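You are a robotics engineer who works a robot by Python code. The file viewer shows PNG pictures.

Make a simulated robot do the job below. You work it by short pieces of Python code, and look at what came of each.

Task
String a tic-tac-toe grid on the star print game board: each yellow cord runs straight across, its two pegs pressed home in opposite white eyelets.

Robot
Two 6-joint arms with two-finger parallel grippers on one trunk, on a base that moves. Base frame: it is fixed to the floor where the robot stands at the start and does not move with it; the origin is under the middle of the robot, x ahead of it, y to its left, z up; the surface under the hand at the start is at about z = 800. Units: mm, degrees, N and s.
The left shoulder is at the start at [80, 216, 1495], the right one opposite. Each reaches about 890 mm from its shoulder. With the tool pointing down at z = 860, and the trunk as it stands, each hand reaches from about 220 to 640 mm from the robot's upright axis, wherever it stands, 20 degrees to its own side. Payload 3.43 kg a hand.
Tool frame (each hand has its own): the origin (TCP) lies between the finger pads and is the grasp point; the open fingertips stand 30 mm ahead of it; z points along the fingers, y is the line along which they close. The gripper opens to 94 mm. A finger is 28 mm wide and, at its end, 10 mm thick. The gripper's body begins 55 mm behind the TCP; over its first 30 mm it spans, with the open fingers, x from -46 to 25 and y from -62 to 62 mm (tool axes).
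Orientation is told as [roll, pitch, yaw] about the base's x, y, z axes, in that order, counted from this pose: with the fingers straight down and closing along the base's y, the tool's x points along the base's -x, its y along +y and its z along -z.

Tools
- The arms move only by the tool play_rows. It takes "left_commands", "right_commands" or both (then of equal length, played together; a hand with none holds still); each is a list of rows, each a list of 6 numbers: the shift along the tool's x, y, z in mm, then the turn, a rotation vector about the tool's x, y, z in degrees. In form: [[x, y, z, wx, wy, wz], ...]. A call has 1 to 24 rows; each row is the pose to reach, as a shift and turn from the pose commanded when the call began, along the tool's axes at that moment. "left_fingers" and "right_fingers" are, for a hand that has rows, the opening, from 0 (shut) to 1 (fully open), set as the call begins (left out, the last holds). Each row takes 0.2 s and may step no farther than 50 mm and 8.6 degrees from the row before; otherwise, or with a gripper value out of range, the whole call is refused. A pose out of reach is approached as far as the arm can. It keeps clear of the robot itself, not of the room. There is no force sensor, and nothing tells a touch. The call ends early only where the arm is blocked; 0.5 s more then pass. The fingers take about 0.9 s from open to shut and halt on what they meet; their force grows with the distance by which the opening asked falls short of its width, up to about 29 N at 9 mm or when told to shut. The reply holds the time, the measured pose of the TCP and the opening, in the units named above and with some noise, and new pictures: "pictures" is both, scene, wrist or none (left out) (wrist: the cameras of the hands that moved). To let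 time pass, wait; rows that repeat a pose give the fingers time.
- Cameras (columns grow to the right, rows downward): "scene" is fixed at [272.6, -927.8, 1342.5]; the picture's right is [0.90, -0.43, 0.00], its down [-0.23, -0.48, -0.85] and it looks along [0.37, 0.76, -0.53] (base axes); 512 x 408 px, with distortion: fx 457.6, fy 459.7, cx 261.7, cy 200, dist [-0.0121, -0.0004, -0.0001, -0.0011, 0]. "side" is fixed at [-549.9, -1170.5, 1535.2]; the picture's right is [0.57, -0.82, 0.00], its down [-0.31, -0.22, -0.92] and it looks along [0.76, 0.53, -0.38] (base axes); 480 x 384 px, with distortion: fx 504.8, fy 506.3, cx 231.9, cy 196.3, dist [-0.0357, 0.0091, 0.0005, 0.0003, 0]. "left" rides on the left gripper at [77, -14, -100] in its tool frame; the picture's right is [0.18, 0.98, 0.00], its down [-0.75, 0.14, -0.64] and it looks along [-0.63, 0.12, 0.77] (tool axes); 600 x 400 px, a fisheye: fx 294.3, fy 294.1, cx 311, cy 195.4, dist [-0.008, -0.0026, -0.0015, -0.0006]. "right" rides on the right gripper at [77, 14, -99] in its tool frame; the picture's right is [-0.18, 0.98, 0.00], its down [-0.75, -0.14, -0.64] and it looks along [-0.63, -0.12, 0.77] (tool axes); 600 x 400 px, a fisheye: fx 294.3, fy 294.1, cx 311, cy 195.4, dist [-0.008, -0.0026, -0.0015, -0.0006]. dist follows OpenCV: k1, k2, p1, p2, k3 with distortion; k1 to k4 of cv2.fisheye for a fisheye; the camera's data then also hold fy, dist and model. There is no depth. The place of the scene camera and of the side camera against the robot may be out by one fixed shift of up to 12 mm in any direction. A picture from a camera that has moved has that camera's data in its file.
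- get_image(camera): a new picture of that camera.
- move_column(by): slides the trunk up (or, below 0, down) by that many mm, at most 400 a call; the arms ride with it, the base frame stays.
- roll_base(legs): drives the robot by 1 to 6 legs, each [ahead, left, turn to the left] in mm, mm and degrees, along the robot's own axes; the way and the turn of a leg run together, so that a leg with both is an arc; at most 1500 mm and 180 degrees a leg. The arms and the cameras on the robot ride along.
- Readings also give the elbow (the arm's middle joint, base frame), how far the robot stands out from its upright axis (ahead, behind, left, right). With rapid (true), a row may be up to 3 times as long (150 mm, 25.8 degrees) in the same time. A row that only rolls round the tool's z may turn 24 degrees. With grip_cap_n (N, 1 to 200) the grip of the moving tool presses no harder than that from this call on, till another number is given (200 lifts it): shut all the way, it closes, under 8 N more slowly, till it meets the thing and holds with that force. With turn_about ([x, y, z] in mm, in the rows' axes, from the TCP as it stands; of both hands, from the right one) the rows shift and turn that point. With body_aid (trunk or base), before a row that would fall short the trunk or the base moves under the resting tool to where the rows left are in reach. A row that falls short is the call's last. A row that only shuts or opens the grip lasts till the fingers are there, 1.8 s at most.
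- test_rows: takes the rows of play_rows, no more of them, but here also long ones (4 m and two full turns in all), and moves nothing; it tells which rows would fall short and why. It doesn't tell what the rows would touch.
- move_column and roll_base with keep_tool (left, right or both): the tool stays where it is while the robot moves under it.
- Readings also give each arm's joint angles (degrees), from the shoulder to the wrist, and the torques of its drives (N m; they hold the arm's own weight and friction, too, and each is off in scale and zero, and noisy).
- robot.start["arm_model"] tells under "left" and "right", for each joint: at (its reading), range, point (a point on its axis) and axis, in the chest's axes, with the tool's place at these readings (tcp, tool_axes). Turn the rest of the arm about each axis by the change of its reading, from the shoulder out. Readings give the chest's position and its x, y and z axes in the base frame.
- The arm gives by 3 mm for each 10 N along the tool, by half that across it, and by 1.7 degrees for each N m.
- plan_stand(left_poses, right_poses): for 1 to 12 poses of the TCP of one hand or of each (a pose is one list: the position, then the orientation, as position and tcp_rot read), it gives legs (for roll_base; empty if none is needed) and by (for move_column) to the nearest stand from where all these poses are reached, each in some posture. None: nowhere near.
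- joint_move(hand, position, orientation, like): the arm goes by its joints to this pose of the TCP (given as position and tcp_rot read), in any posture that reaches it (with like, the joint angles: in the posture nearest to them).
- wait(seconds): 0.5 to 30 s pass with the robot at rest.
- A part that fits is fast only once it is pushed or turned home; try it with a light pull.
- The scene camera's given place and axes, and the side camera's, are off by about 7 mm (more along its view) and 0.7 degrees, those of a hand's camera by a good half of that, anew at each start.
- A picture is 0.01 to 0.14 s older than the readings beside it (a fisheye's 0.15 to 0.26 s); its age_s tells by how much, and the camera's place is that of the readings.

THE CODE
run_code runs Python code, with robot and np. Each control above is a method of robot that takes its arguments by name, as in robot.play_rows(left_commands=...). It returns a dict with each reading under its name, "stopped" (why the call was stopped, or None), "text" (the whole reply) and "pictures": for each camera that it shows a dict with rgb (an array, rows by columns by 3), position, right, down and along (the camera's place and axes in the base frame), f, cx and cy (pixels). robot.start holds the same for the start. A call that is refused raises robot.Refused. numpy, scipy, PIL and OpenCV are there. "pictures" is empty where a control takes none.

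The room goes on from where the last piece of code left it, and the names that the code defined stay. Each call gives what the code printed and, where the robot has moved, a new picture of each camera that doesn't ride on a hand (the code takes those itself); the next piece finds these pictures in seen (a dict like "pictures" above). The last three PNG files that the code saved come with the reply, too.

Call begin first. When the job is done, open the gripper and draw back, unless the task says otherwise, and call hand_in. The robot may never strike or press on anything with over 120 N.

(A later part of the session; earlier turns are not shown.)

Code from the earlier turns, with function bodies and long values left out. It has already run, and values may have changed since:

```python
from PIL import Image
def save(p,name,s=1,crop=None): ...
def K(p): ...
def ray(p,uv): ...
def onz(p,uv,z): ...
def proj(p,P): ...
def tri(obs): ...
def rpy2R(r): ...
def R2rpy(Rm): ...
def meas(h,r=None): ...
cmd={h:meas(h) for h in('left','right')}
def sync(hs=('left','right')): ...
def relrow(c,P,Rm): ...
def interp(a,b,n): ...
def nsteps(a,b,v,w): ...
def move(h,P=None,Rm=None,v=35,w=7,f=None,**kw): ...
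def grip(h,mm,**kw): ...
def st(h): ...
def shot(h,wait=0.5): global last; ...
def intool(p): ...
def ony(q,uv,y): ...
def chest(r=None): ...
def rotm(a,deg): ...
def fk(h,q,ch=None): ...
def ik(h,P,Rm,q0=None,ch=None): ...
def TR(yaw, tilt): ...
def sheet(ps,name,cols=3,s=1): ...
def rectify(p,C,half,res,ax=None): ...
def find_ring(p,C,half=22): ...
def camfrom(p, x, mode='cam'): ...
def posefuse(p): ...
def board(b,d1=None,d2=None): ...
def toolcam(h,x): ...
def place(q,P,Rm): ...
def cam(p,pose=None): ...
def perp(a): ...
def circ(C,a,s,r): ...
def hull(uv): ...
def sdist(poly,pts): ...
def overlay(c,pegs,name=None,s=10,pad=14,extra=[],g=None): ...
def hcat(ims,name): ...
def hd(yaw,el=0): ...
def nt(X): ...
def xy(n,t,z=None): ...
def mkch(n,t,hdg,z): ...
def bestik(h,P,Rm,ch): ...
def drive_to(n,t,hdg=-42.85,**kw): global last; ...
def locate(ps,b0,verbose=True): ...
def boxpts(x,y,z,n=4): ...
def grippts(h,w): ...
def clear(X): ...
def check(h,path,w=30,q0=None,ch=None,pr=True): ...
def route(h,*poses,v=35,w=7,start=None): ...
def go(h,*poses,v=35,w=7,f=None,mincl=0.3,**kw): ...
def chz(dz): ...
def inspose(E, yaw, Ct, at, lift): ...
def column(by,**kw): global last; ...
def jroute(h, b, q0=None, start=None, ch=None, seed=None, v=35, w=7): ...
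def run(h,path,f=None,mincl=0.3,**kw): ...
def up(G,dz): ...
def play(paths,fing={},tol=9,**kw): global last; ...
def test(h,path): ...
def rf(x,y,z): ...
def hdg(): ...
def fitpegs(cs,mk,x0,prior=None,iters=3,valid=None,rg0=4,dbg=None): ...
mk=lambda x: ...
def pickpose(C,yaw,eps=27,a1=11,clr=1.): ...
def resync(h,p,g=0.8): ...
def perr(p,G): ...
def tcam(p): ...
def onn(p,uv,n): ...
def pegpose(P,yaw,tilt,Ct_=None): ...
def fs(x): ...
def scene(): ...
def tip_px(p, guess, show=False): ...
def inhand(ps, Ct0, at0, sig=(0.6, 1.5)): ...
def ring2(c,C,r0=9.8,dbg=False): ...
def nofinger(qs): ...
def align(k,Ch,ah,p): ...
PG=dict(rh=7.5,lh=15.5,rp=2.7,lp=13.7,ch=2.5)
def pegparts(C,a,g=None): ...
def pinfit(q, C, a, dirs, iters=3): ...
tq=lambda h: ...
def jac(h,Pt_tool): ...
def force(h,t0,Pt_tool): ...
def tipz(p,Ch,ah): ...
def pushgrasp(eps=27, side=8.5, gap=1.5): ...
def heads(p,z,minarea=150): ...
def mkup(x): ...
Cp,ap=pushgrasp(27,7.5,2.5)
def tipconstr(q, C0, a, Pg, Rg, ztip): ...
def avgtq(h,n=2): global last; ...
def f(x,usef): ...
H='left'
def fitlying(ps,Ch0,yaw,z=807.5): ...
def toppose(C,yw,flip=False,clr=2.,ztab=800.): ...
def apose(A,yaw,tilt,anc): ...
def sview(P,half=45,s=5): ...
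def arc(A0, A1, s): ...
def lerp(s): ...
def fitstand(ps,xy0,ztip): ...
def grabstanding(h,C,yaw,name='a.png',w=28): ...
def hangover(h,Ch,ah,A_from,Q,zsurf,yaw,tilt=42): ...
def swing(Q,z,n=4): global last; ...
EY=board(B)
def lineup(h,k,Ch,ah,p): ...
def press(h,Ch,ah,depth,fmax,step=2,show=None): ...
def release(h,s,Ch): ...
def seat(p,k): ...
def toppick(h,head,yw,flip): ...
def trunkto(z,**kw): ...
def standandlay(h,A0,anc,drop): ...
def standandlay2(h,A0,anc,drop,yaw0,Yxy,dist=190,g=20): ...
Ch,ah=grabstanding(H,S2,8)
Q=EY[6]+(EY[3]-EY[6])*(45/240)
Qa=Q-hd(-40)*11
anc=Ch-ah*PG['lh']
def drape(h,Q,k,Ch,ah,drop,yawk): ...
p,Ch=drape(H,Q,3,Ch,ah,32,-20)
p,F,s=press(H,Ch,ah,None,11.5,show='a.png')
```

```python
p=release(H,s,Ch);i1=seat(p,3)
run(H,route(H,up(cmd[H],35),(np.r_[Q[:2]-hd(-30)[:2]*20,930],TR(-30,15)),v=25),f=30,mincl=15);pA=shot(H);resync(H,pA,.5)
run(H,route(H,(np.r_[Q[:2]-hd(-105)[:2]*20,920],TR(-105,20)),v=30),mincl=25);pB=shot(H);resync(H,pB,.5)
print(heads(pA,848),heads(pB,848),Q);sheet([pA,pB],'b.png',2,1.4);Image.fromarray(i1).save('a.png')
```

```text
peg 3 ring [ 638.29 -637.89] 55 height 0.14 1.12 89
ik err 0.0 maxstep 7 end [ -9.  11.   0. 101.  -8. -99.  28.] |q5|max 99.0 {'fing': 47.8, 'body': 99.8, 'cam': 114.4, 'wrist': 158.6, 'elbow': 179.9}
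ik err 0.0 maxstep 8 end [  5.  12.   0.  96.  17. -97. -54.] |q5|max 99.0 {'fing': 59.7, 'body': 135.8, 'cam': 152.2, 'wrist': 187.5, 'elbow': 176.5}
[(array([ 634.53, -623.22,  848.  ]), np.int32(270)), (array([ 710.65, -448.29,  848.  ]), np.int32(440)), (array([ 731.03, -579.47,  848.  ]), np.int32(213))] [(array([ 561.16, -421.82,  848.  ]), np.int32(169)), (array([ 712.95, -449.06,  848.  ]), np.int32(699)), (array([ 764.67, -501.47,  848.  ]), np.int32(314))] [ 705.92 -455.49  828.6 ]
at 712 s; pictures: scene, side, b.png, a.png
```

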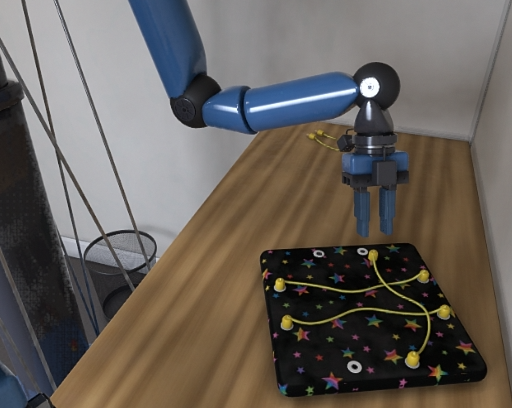

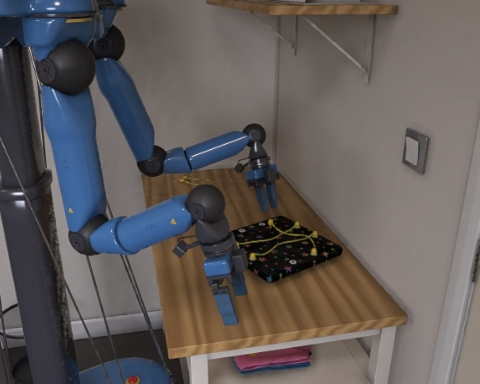

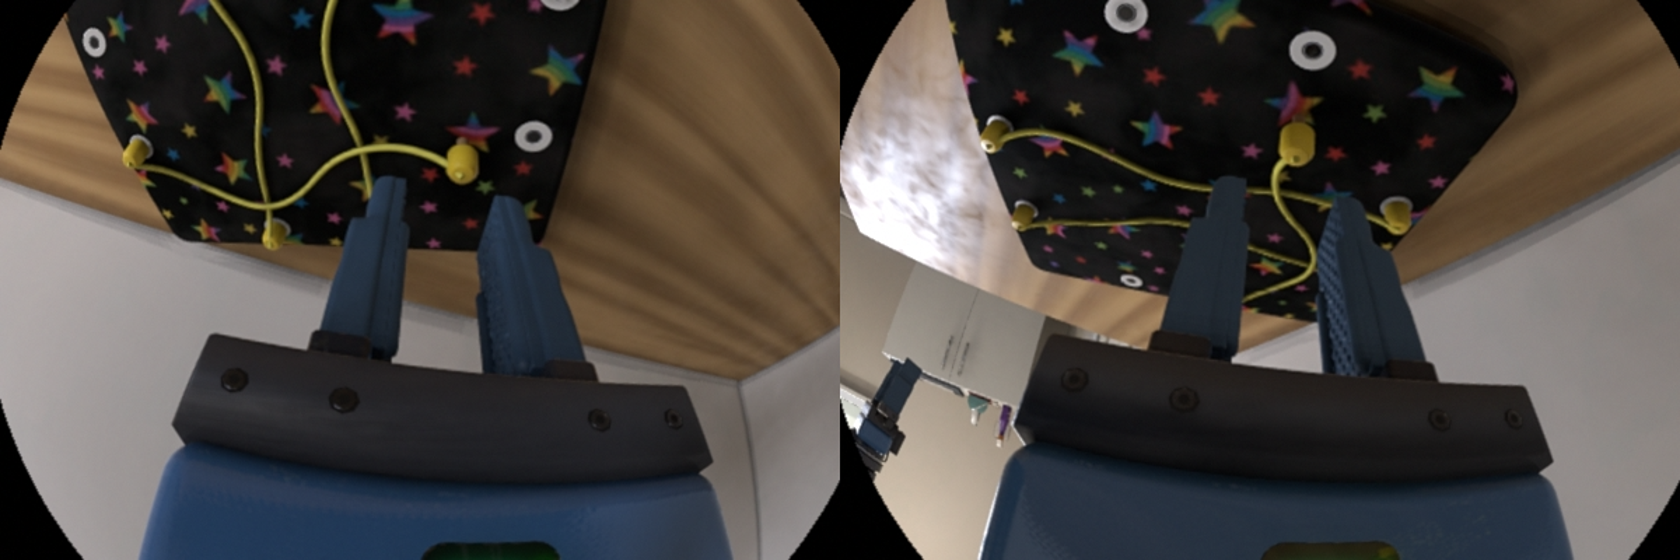

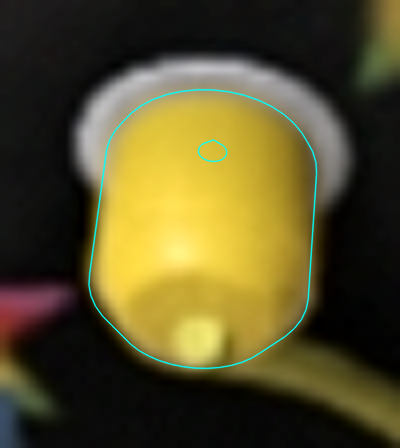

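```python
S2=fitstand([pA,pB],[712,-448.7],827.3)
Ch,ah=grabstanding(H,S2,-118)
run(H,route(H,inspose(EY[6],-112,Ch,ah,PG['lp']+12),v=6,w=3),mincl=8);p=shot(H);resync(H,p,.6)
r_=pinfit(tcam(p),Ch,ah,[ah,[0,1,0]]);print(r_);print(align(6,r_[0],ah,p));overlay(tcam(p),[(r_[0],ah)],'b.png',pad=30,s=6)
```

```text
standing [ 712.51 -449.49] 1.16 150
ik err 0.0 maxstep 5 end [  9.  14.   0.  89.  26. -95. -71.] |q5|max 98.0 {'fing': 44.1, 'body': 114.9, 'cam': 130.6, 'wrist': 166.1, 'elbow': 183.0}
standing [ 712.42 -449.44] 1.24 87
standing [ 712.   -449.73] 1.12 98
offset in hand [0.64 0.05 0.58]
width 13.6
(array([18.02, -0.37, 31.73]), array([10.3 , -0.37]), np.float64(0.541671825235721), np.float64(0.0009701515084759345), 28)
ik err 0.0 maxstep 1 end [ 12.  10.   0.  92.  26. -93. -68.] |q5|max 94.0 {'fing': 30.3, 'body': 101.7, 'cam': 122.6, 'wrist': 153.7, 'elbow': 178.0}
(array([18.01, -1.33, 31.7 ]), array([-0.04, -0.96]), np.float64(0.6958556208662788), np.float64(0.21475742211695847), 22)
ring (array([ 720.34, -412.21,  828.6 ]), np.float64(9.71), np.float64(0.09), 90) tip [ 720.66 -411.88  839.23] axis [ 0. -0. -1.]
[ -0.32  -0.33 -10.63]
at 720 s; pictures: scene, side, a.png, b.png
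```

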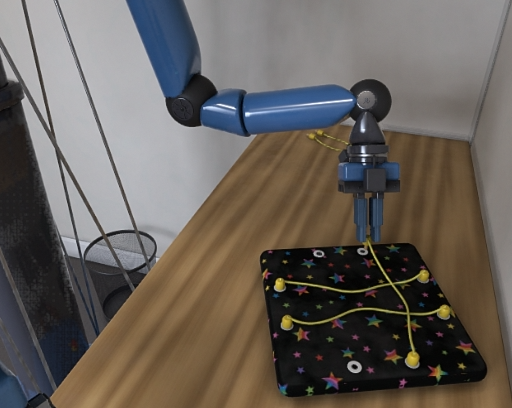

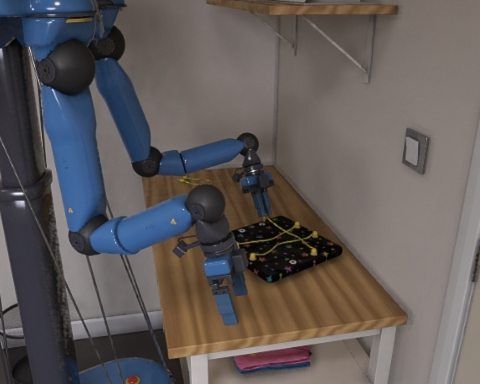

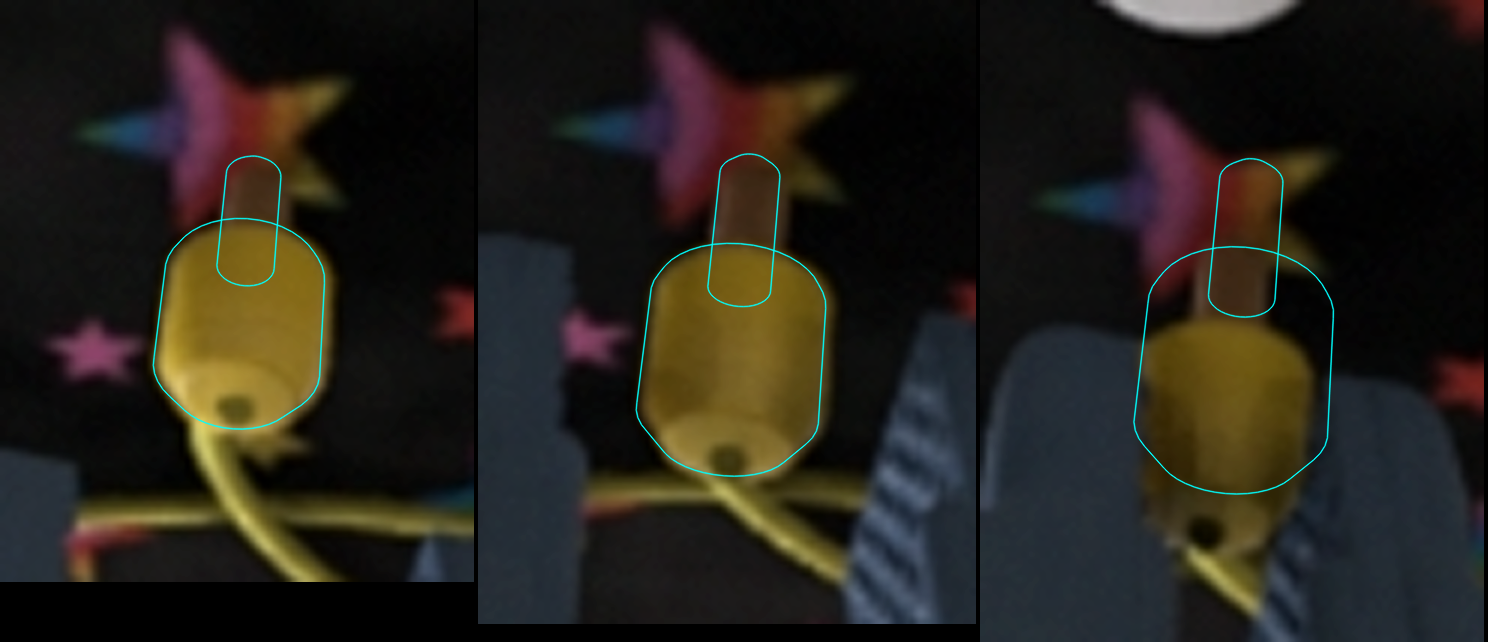

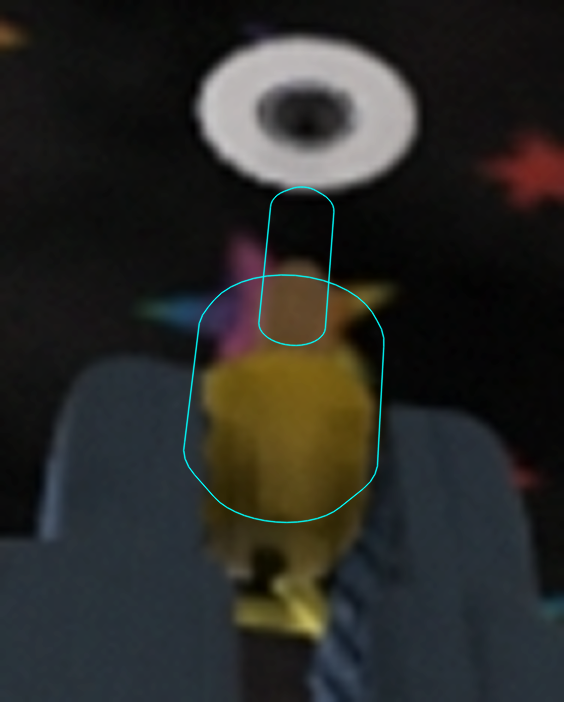

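```python
Ch=Cp+np.array([.3,0,.4])
run(H,route(H,inspose(EY[6],-112,Ch,ah,PG['lp']+11),v=4,w=3),mincl=8);p=shot(H);resync(H,p,.5)
r_=pinfit(tcam(p),Ch,ah,[ah,[0,1,0]]);print(r_);print(align(6,r_[0],ah,p));overlay(tcam(p),[(r_[0],ah)],'b.png',pad=30,s=7)
```

```text
ik err 0.0 maxstep 0 end [ 13.   9.   0.  93.  26. -93. -70.] |q5|max 93.0 {'fing': 28.9, 'body': 103.3, 'cam': 123.0, 'wrist': 156.1, 'elbow': 177.0}
(array([ 9.59,  0.09, 37.67]), array([1.84, 0.09]), np.float64(0.9226315474540782), np.float64(0.4533840152263572), 64)
ring (array([ 720.25, -412.34,  828.6 ]), np.float64(9.71), np.float64(0.1), 89) tip [ 721.49 -412.57  837.6 ] axis [ 0.  0. -1.]
[-1.24  0.24 -9.  ]
at 722 s; pictures: scene, side, b.png
```

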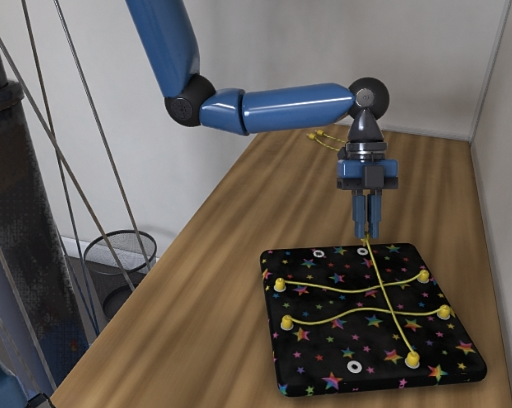

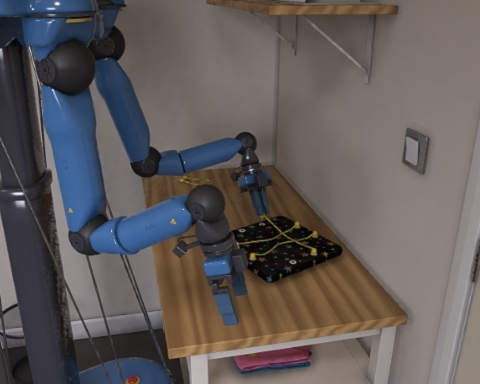

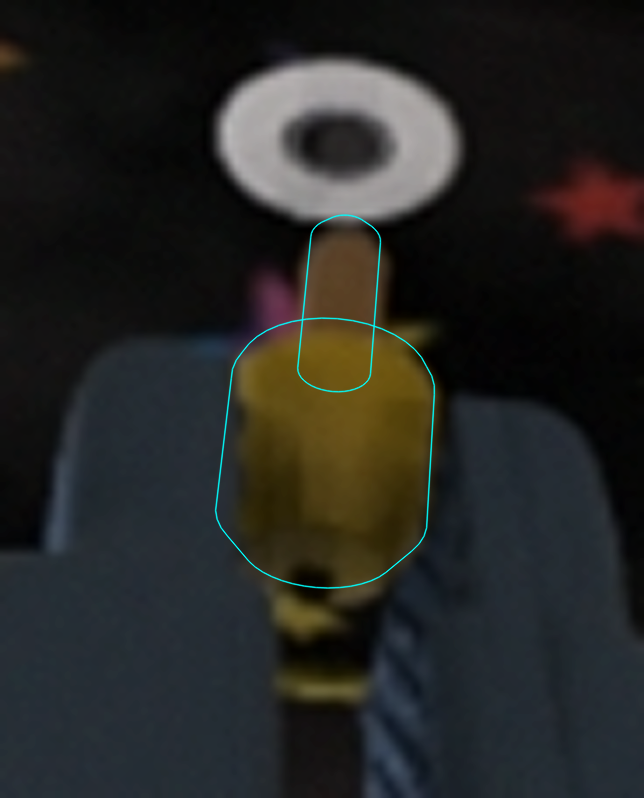

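```python
Ch=Ch+ah*.3+[0,.1,0]
p=lineup(H,6,Ch,ah,p);overlay(tcam(p),[(Ch,ah)],'b.png',pad=20,s=6);p,F,s=press(H,Ch,ah,None,11.5,show='a.png')
```

```text
ring (array([ 720.25, -412.34,  828.6 ]), np.float64(9.71), np.float64(0.1), 89) tip [ 721.49 -412.58  839.14] axis [ 0.  0. -1.]
ring (array([ 720.59, -412.33,  828.6 ]), np.float64(9.73), np.float64(0.08), 81) tip [ 719.9  -412.5   834.38] axis [ 0.  0. -1.]
ring (array([ 720.86, -411.89,  828.6 ]), np.float64(9.68), np.float64(0.13), 80) tip [ 721.21 -413.58  831.48] axis [ 0. -0. -1.]
left over [-0.35  1.69 -2.88]
sh [ 720.07 -412.05  842.59] cmdz 841.2 F [-0.  -0.1 -0. ] 13.6
sh [ 719.95 -412.4   840.54] cmdz 839.2 F [ 0.1 -0.  -0.6] 13.6
sh [ 720.46 -412.88  839.11] cmdz 837.2 F [-0.9 -0.3  0.2] 13.6
sh [ 720.22 -412.57  835.82] cmdz 835.2 F [-0.   0.4  2.8] 13.6
sh [ 720.86 -413.21  834.21] cmdz 833.2 F [ 0.1 -0.3  2.3] 13.6
sh [ 720.59 -411.83  834.53] cmdz 831.2 F [-0.2 -0.3  3. ] 13.6
sh [ 720.68 -412.07  832.53] cmdz 829.2 F [-0.2 -0.1  4.5] 13.6
sh [ 721.26 -412.08  831.25] cmdz 827.2 F [-0.3  0.7  5.9] 13.6
sh [ 721.04 -413.25  828.72] cmdz 825.2 F [-0.6  0.6  5.8] 13.6
sh [ 720.65 -413.25  828.47] cmdz 823.2 F [-0.9  0.1  8.4] 13.6
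sh [ 720.48 -412.48  828.4 ] cmdz 821.2 F [-1.5  0.6 11.4] 13.6
sh [ 720.65 -412.83  828.16] cmdz 819.2 F [-1.  -1.1 16. ] 13.6
at 739 s; pictures: scene, side, b.png, a.png
```

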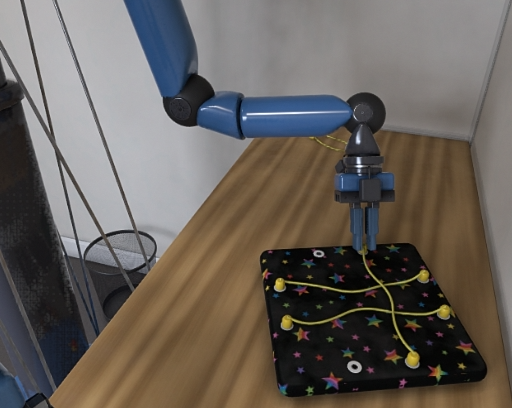

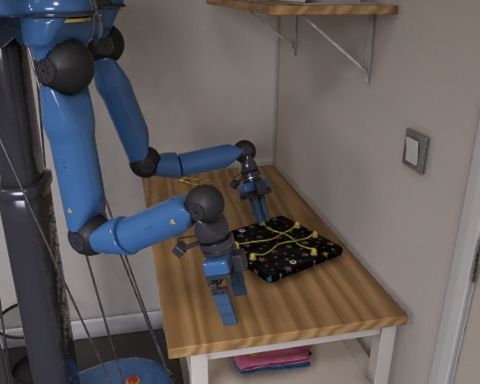

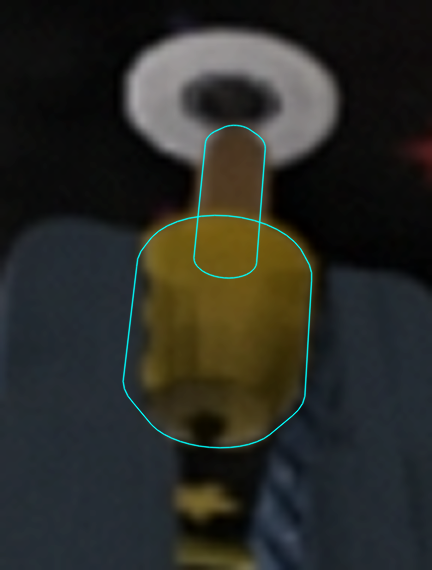

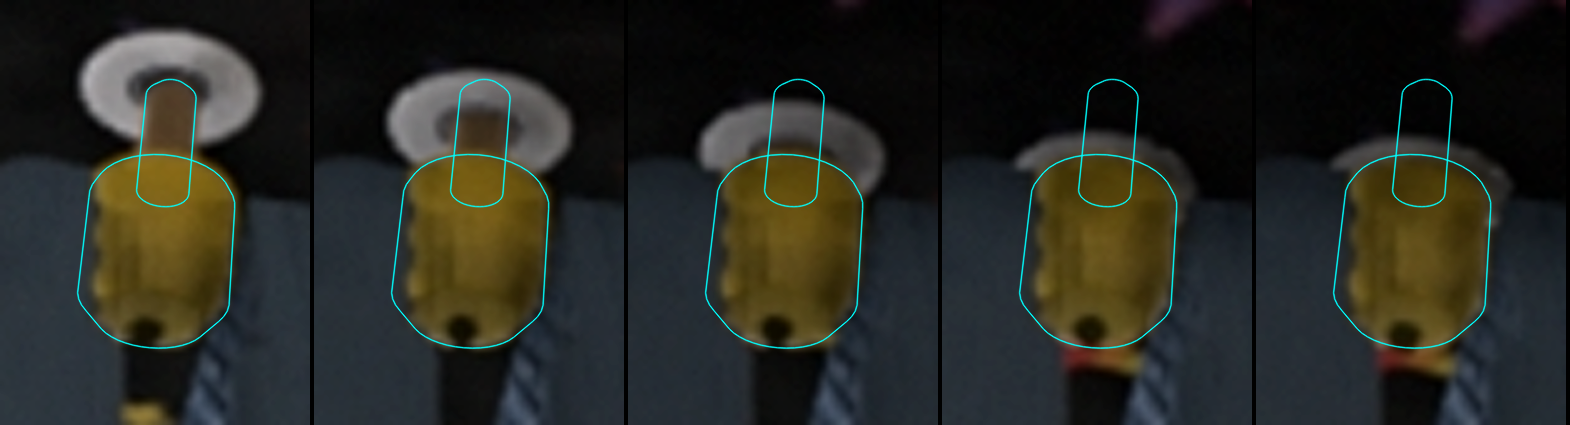

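```python
p=release(H,s,Ch);Image.fromarray(seat(p,6)).save('c.png')
run(H,route(H,up(cmd[H],35),(xy(740,330,925),TR(-60,10)),v=30),mincl=15)
trunkto(1430)
drive_to(249,187,-52);last=robot.wait(seconds=1.5);sync();st(H)
run(H,route(H,(xy(640,620,915),TR(20,0)),(xy(620,680,915),TR(100,0)),v=35,w=8),f=26,mincl=25);p=shot(H);resync(H,p,.7);st(H)
print(heads(p,807.5));C,yw=fitlying([p],[921.8,91.7],112);save(p,'b.png',1.5)
```

```text
peg 6 ring [ 720.7  -413.19] 41 height 0.05 1.02 90
ik err 0.0 maxstep 5 end [  23.    2.    0.  112.    5. -105.  -29.] |q5|max 105.0 {'fing': 49.3, 'body': 124.6, 'cam': 143.4, 'wrist': 177.4, 'elbow': 173.1}
chest [219.1, -130.2, 1428.1]
base None [[250.08 193.81   0.  ]] -52.0
left [ 858.7 -164.4  961.7] [ -0.1 -10.  -60.3] err [0. 0. 0.] [0. 0. 0.] w 22.5 q [  23.     2.2    0.   112.     5.5 -105.7  -29.4] t 751.8
ik err 0.0 maxstep 7 end [  57.    6.    0.  100.    0. -106.   95.] |q5|max 106.0 {'fing': 85.0, 'body': 60.6, 'cam': 154.9, 'wrist': 85.5, 'elbow': 310.9}
left [916.4  76.5 914.3] [-0.1  0.  99.9] err [ 0.12 -0.26 -0.51] [-0.01 -0.06 -0.13] w 26.5 q [  57.5    5.5    0.   100.     0.  -105.4   94.6] t 757.1
[(array([952.72, 104.42, 807.5 ]), np.int32(371)), (array([918.83,  92.77, 807.5 ]), np.int32(380))]
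lying [915.92  98.59 107.18] 0.55 69
at 757 s; pictures: scene, side, c.png, b.png
```

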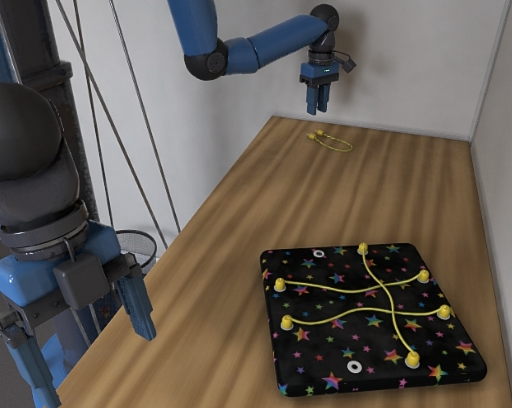

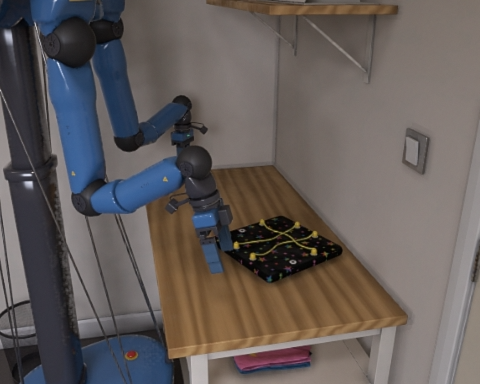

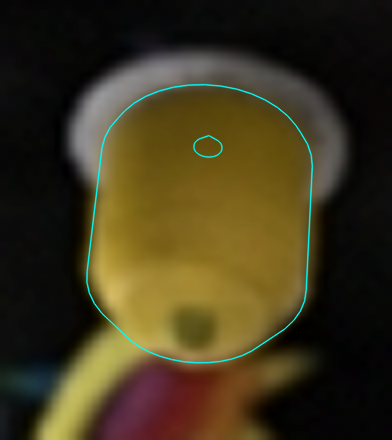

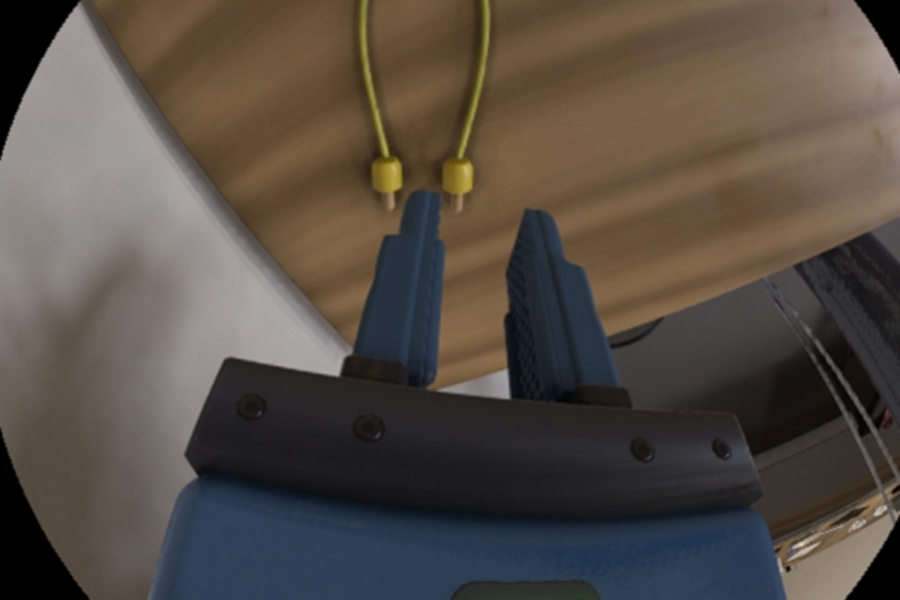

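```python
anc=toppick(H,(C-hd(yw)*7.7)[:2],yw,False)
trunkto(1490)
A0=xy(740,320,1100)
run(H,route(H,apose(xy(680,640,960),50,5,anc),apose(xy(730,600,1030),0,25,anc),apose(xy(760,560,1110),-25,45,anc),v=10,w=5),mincl=25)
last=robot.wait(seconds=2)
run(H,route(H,apose(A0+[0,0,8],-50,45,anc),apose(A0,-50,45,anc),v=8,w=4),mincl=25)
last=robot.wait(seconds=30);print(swing(A0,835).T,proj(scene(),[np.r_[A0[:2],821]]))
save(scene(),'b.png',4,(260,30,420,260))
```

```text
ik err 0.0 maxstep 4 end [ 59.   6.   0.  91.  -0. -97. 100.] |q5|max 106.0 {'fing': 37.0, 'body': 50.0, 'cam': 133.6, 'wrist': 74.7, 'elbow': 306.6}
lying [915.4   98.88 107.3 ] 0.69 97
ik err 0.0 maxstep 1 end [ 60.   6.   0.  87.   0. -92. 100.] |q5|max 97.0 {'fing': 10.0, 'body': 49.9, 'cam': 124.4, 'wrist': 74.7, 'elbow': 309.3}
w 13.4
w 13.4
chest [312.0, -30.8, 1490.6]
ik err 0.0 maxstep 4 end [ 35.  -7.   0. 132.   6. -80.  -7.] |q5|max 103.0 {'fing': 102.6, 'body': 53.1, 'cam': 144.3, 'wrist': 79.6, 'elbow': 310.7}
ik err 0.0 maxstep 2 end [ -4. -16.   0. 137.  -4. -77.   5.] |q5|max 81.0 {'fing': 242.2, 'body': 214.2, 'cam': 301.6, 'wrist': 256.4, 'elbow': 351.4}
[[338.06 338.11 338.06 338.11]
 [200.06 199.61 200.06 199.61]] [[335.58 209.1 ]]
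at 817 s; pictures: scene, side, a.png, b.png
```

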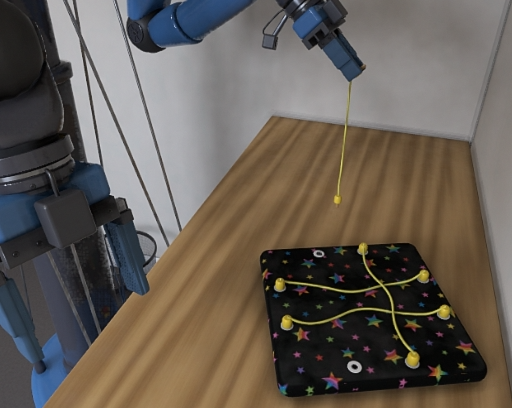

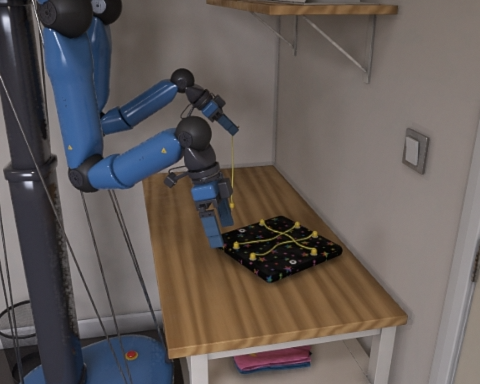

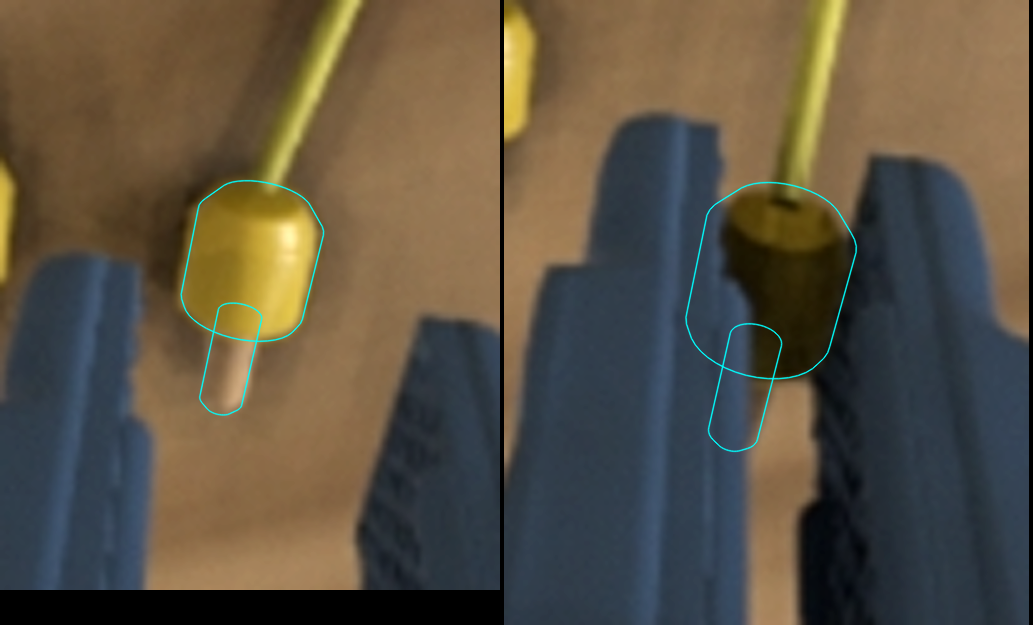

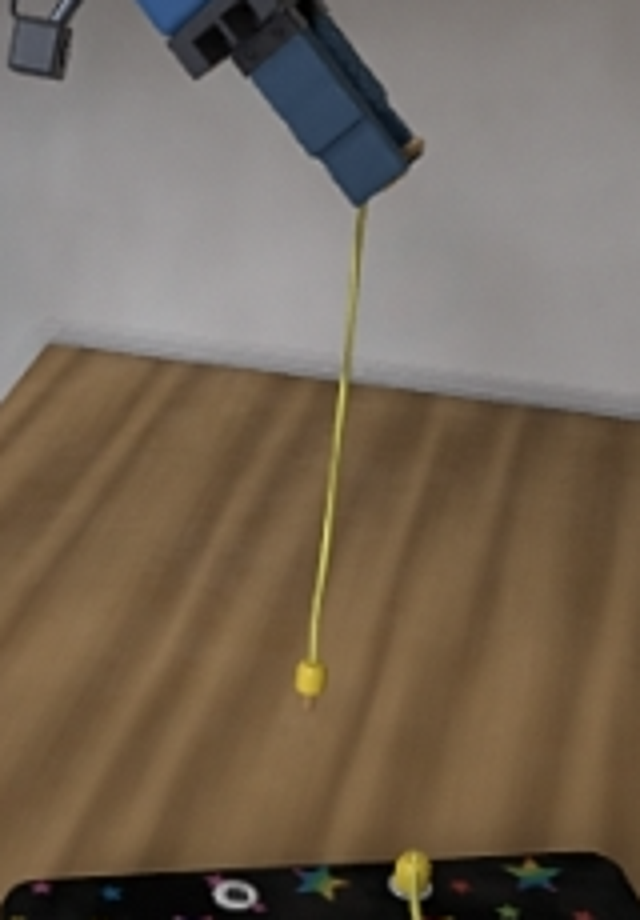

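```python
h=H;Yxy=A0[:2];base=np.r_[Yxy,815];ims=[];g=15;dist=185
move(h,*apose(A0-[0,0,26],-50,45,anc),v=2);ims.append(sview(base,35))
W=lambda d,z:np.r_[Yxy+hd(g)[:2]*d,z]
run(h,route(h,apose(W(40,1035),-35,38,anc),apose(W(90,990),-15,26,anc),apose(W(130,940),0,15,anc),v=6,w=4));ims.append(sview(base,35))
trunkto(1417,keep_tool=h)
Gd=(W(dist+7.5,833),TR(g,0))
run(h,route(h,apose(W(dist-25,880),g,0,anc),up(Gd,8),v=6,w=4));p=shot(h);resync(h,p,.7)
move(h,*Gd,v=3);grip(h,26);move(h,*up(Gd,60),v=10);ims.append(sview(base,35));hcat(ims,'a.png')
run(H,route(H,(np.r_[Yxy,920],TR(-90,10)),v=30),f=30,mincl=25);pA=shot(H);resync(H,pA,.5)
run(H,route(H,(np.r_[Yxy-hd(0)[:2]*20,895],TR(0,20)),v=30),mincl=25);pB=shot(H);resync(H,pB,.5)
print(heads(pA,821),heads(pB,821),Yxy);sheet([pA,pB],'b.png',2,1.4)
```

```text
ik err 0.0 maxstep 2 end [ 10.   8.   0.  93. -10. -90.  41.] |q5|max 90.0 {'fing': 133.1, 'body': 155.8, 'cam': 223.8, 'wrist': 202.7, 'elbow': 270.3}
chest [311.1, -30.7, 1419.0]
ik err 0.0 maxstep 2 end [ 20.  23.   0.  64.   0. -87.  47.] |q5|max 102.0 {'fing': 11.0, 'body': 96.0, 'cam': 125.4, 'wrist': 134.1, 'elbow': 206.4}
ik err 0.0 maxstep 6 end [   2.    1.    0.  107.    7. -101.  -39.] |q5|max 101.0 {'fing': 64.3, 'body': 115.7, 'cam': 178.4, 'wrist': 141.6, 'elbow': 198.6}
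ik err 0.0 maxstep 8 end [-14.  -3.   0. 105. -18. -94.  63.] |q5|max 101.0 {'fing': 62.0, 'body': 120.4, 'cam': 129.5, 'wrist': 186.5, 'elbow': 346.4}
[(array([ 761.2 , -264.31,  821.  ]), np.int32(419)), (array([ 968.96, -207.5 ,  821.  ]), np.int32(228))] [(array([ 729.25, -426.34,  821.  ]), np.int32(528)), (array([ 759.77, -266.13,  821.  ]), np.int32(564)), (array([ 783.13, -543.43,  821.  ]), np.int32(234))] [ 760.02 -268.64]
at 849 s; pictures: scene, side, a.png, b.png
```

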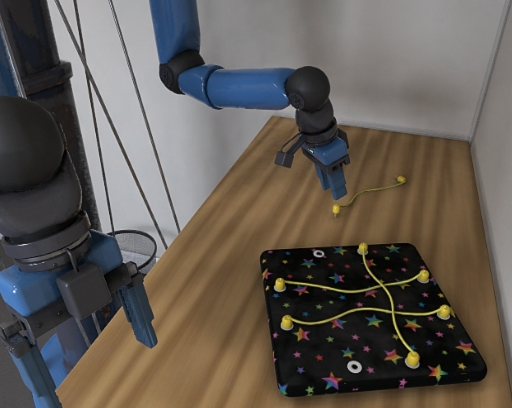

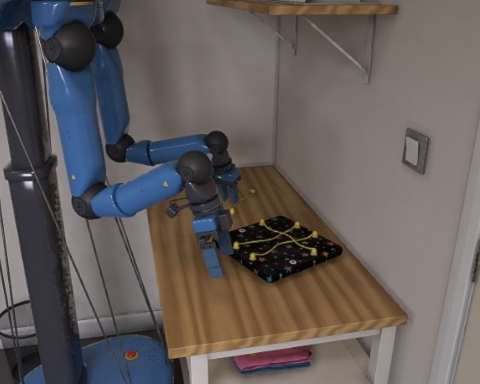

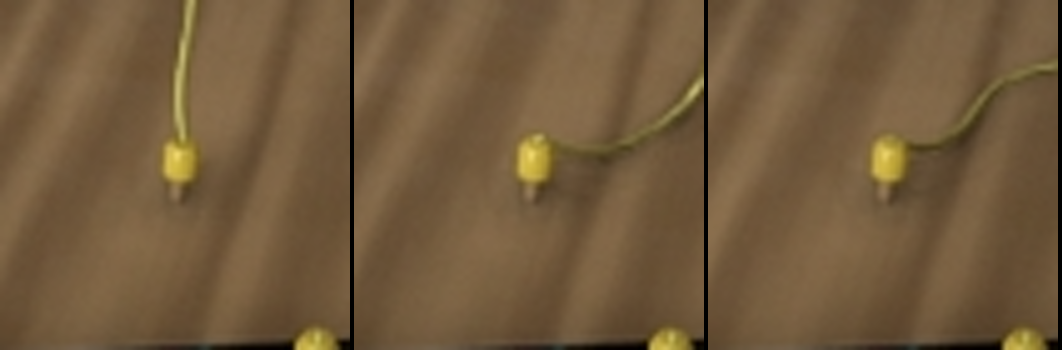

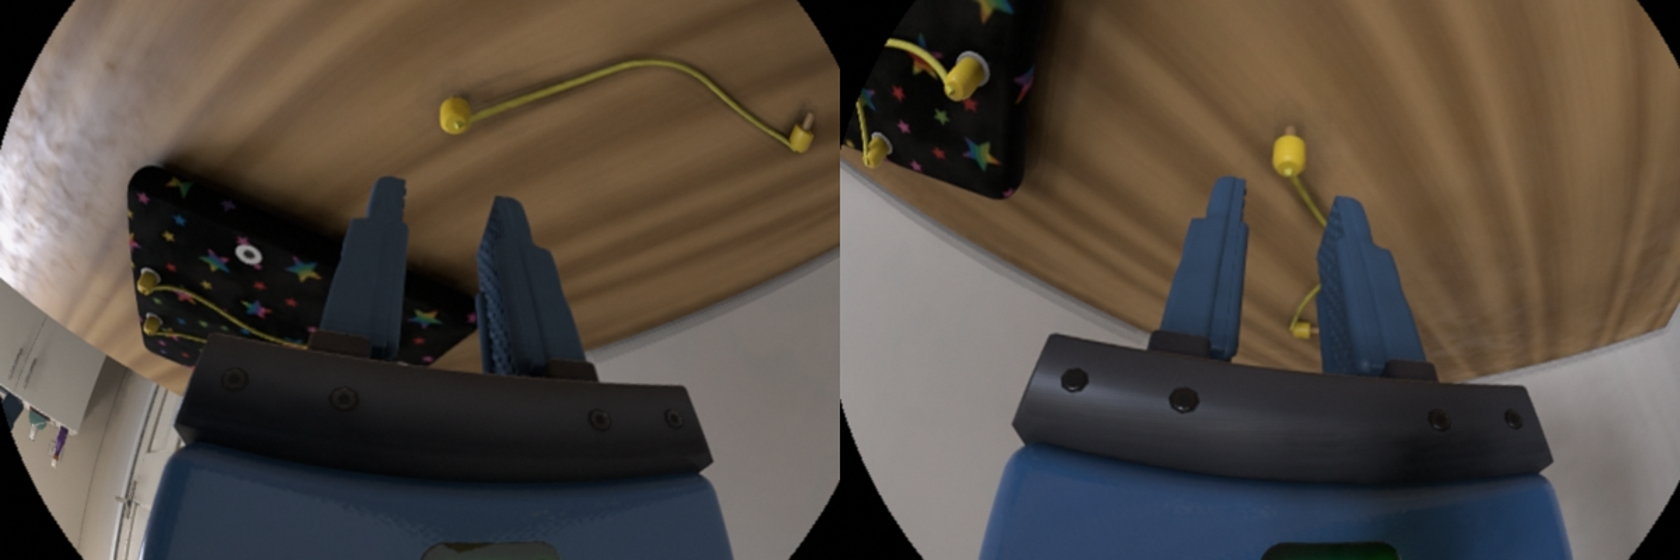

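```python
S2=fitstand([pA,pB],[760.5,-265.2],800.)
Ch,ah=grabstanding(H,S2,15)
assert np.linalg.norm(Ch-Cp)<3
move(H,cmd[H][0]+[0,0,30],v=10)
drive_to(249,52,-52,keep_tool='left');last=robot.wait(seconds=1.5);sync();st(H)
trunkto(1488)
Q=EY[7]+(EY[2]-EY[7])*(50/240);Qa=Q-hd(-40)*11;print(Q)
anc=Ch-ah*PG['lh']
run(H,route(H,apose(xy(785,390,1020),-15,30,anc),apose(xy(810,430,1100),-25,42,anc),apose(xy(812,435,1135),-30,42,anc),v=8,w=4),mincl=25)
last=robot.wait(seconds=2)
run(H,route(H,apose(np.r_[Qa[:2],1135],-40,42,anc),apose(np.r_[Qa[:2],1122],-40,42,anc),v=7,w=4),mincl=25)
last=robot.wait(seconds=30);print(swing(Q,872).T,proj(scene(),[np.r_[Q[:2],848]]))
Image.fromarray(sview(np.r_[Q[:2],840],70,5)).save('b.png')
```

```text
standing [ 761.65 -265.66] 0.96 156
ik err 0.0 maxstep 4 end [-16.   0.   0.  97. -27. -93.  81.] |q5|max 94.0 {'fing': 44.2, 'body': 99.6, 'cam': 90.6, 'wrist': 158.6, 'elbow': 340.7}
standing [ 761.27 -266.14] 0.92 111
standing [ 761.16 -266.39] 0.82 130
offset in hand [ 0.06 -0.01 -0.21]
width 13.1
(array([ 8.38, -0.01, 35.72]), array([-0.11, -0.01]), np.float64(0.2927006909709326), np.float64(-0.1794877502437636), 66)
base None [[249.07  44.36   0.  ]] -51.8
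left [ 750.3 -272.   895. ] [ -0.1 -26.7  15. ] err [0. 0. 0.] [0. 0. 0.] w 13.1 q [  7.1  -4.9   0.  105.7 -23.  -86.7  58.2] t 860.9
chest [211.8, -134.6, 1487.1]
[ 629.18 -432.58  828.6 ]
ik err 0.0 maxstep 3 end [ 36.   6.   0. 124.   9. -89. -11.] |q5|max 89.0 {'fing': 136.0, 'body': 185.8, 'cam': 180.3, 'wrist': 244.6, 'elbow': 328.8}
ik err 0.0 maxstep 1 end [-22.  -5.   0. 134. -22. -92.  26.] |q5|max 94.0 {'fing': 199.4, 'body': 222.0, 'cam': 315.0, 'wrist': 290.1, 'elbow': 328.9}
[[326.22 326.22 326.3  326.22]
 [259.61 259.61 259.24 259.61]] [[325.79 262.87]]
at 918 s; pictures: scene, side, a.png, b.png
```

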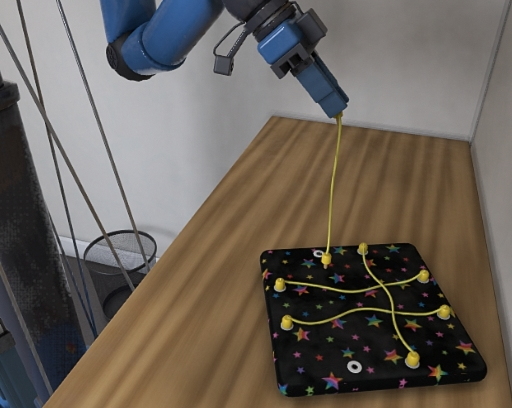

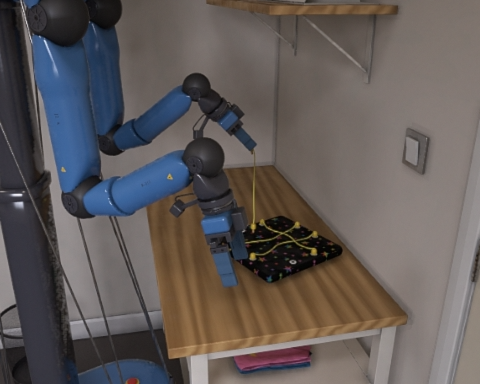

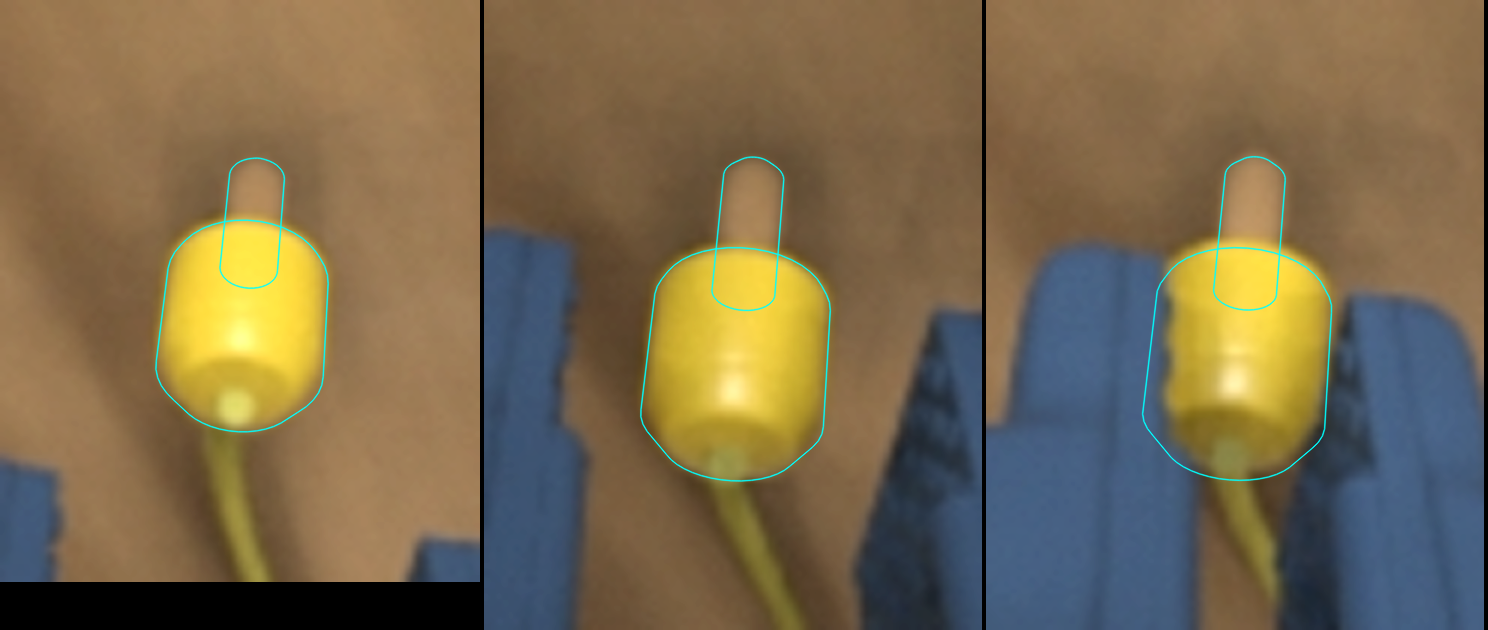

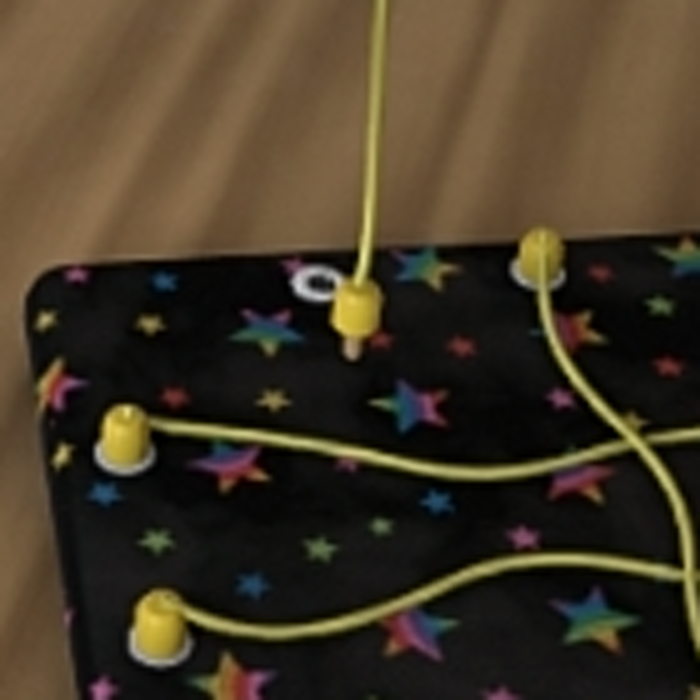

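```python
prev=swing(Q,860,1)[0];tot=0
for i in range(6):
    move(H,cmd[H][0]+[0,0,-6],v=2);tot+=6;u=swing(Q,855,1)[0];print(tot,u)
    if abs(u[1]-prev[1])<1.2: break
    prev=u
p,Chn=drape(H,Q,2,Ch,ah,1,-20)
```

```text
6 [326.04 262.46]
12 [325.86 264.46]
18 [325.08 267.19]
24 [325.08 268.  ]
ik err 0.0 maxstep 2 end [-30.  16.   0.  82. -23. -83.  57.] |q5|max 87.0 {'fing': 109.7, 'body': 180.4, 'cam': 178.7, 'wrist': 231.5, 'elbow': 273.1}
chest [211.6, -134.2, 1392.0]
ik err 0.0 maxstep 2 end [-34.  26.   0.  68. -25. -84.  66.] |q5|max 98.0 {'fing': 29.5, 'body': 100.2, 'cam': 100.2, 'wrist': 151.3, 'elbow': 195.0}
(array([ 8.6 , -0.05, 36.15]), array([ 0.48, -0.04]), np.float64(0.5541491863570686), np.float64(0.40523020753982225), 66)
ring (array([ 563.27, -611.07,  828.6 ]), np.float64(9.79), np.float64(0.1), 90) tip [ 563.74 -610.73  840.25] axis [-0.  0. -1.]
[ -0.47  -0.34 -11.65]
at 943 s; pictures: scene, side, a.png, b.png, c.png
```

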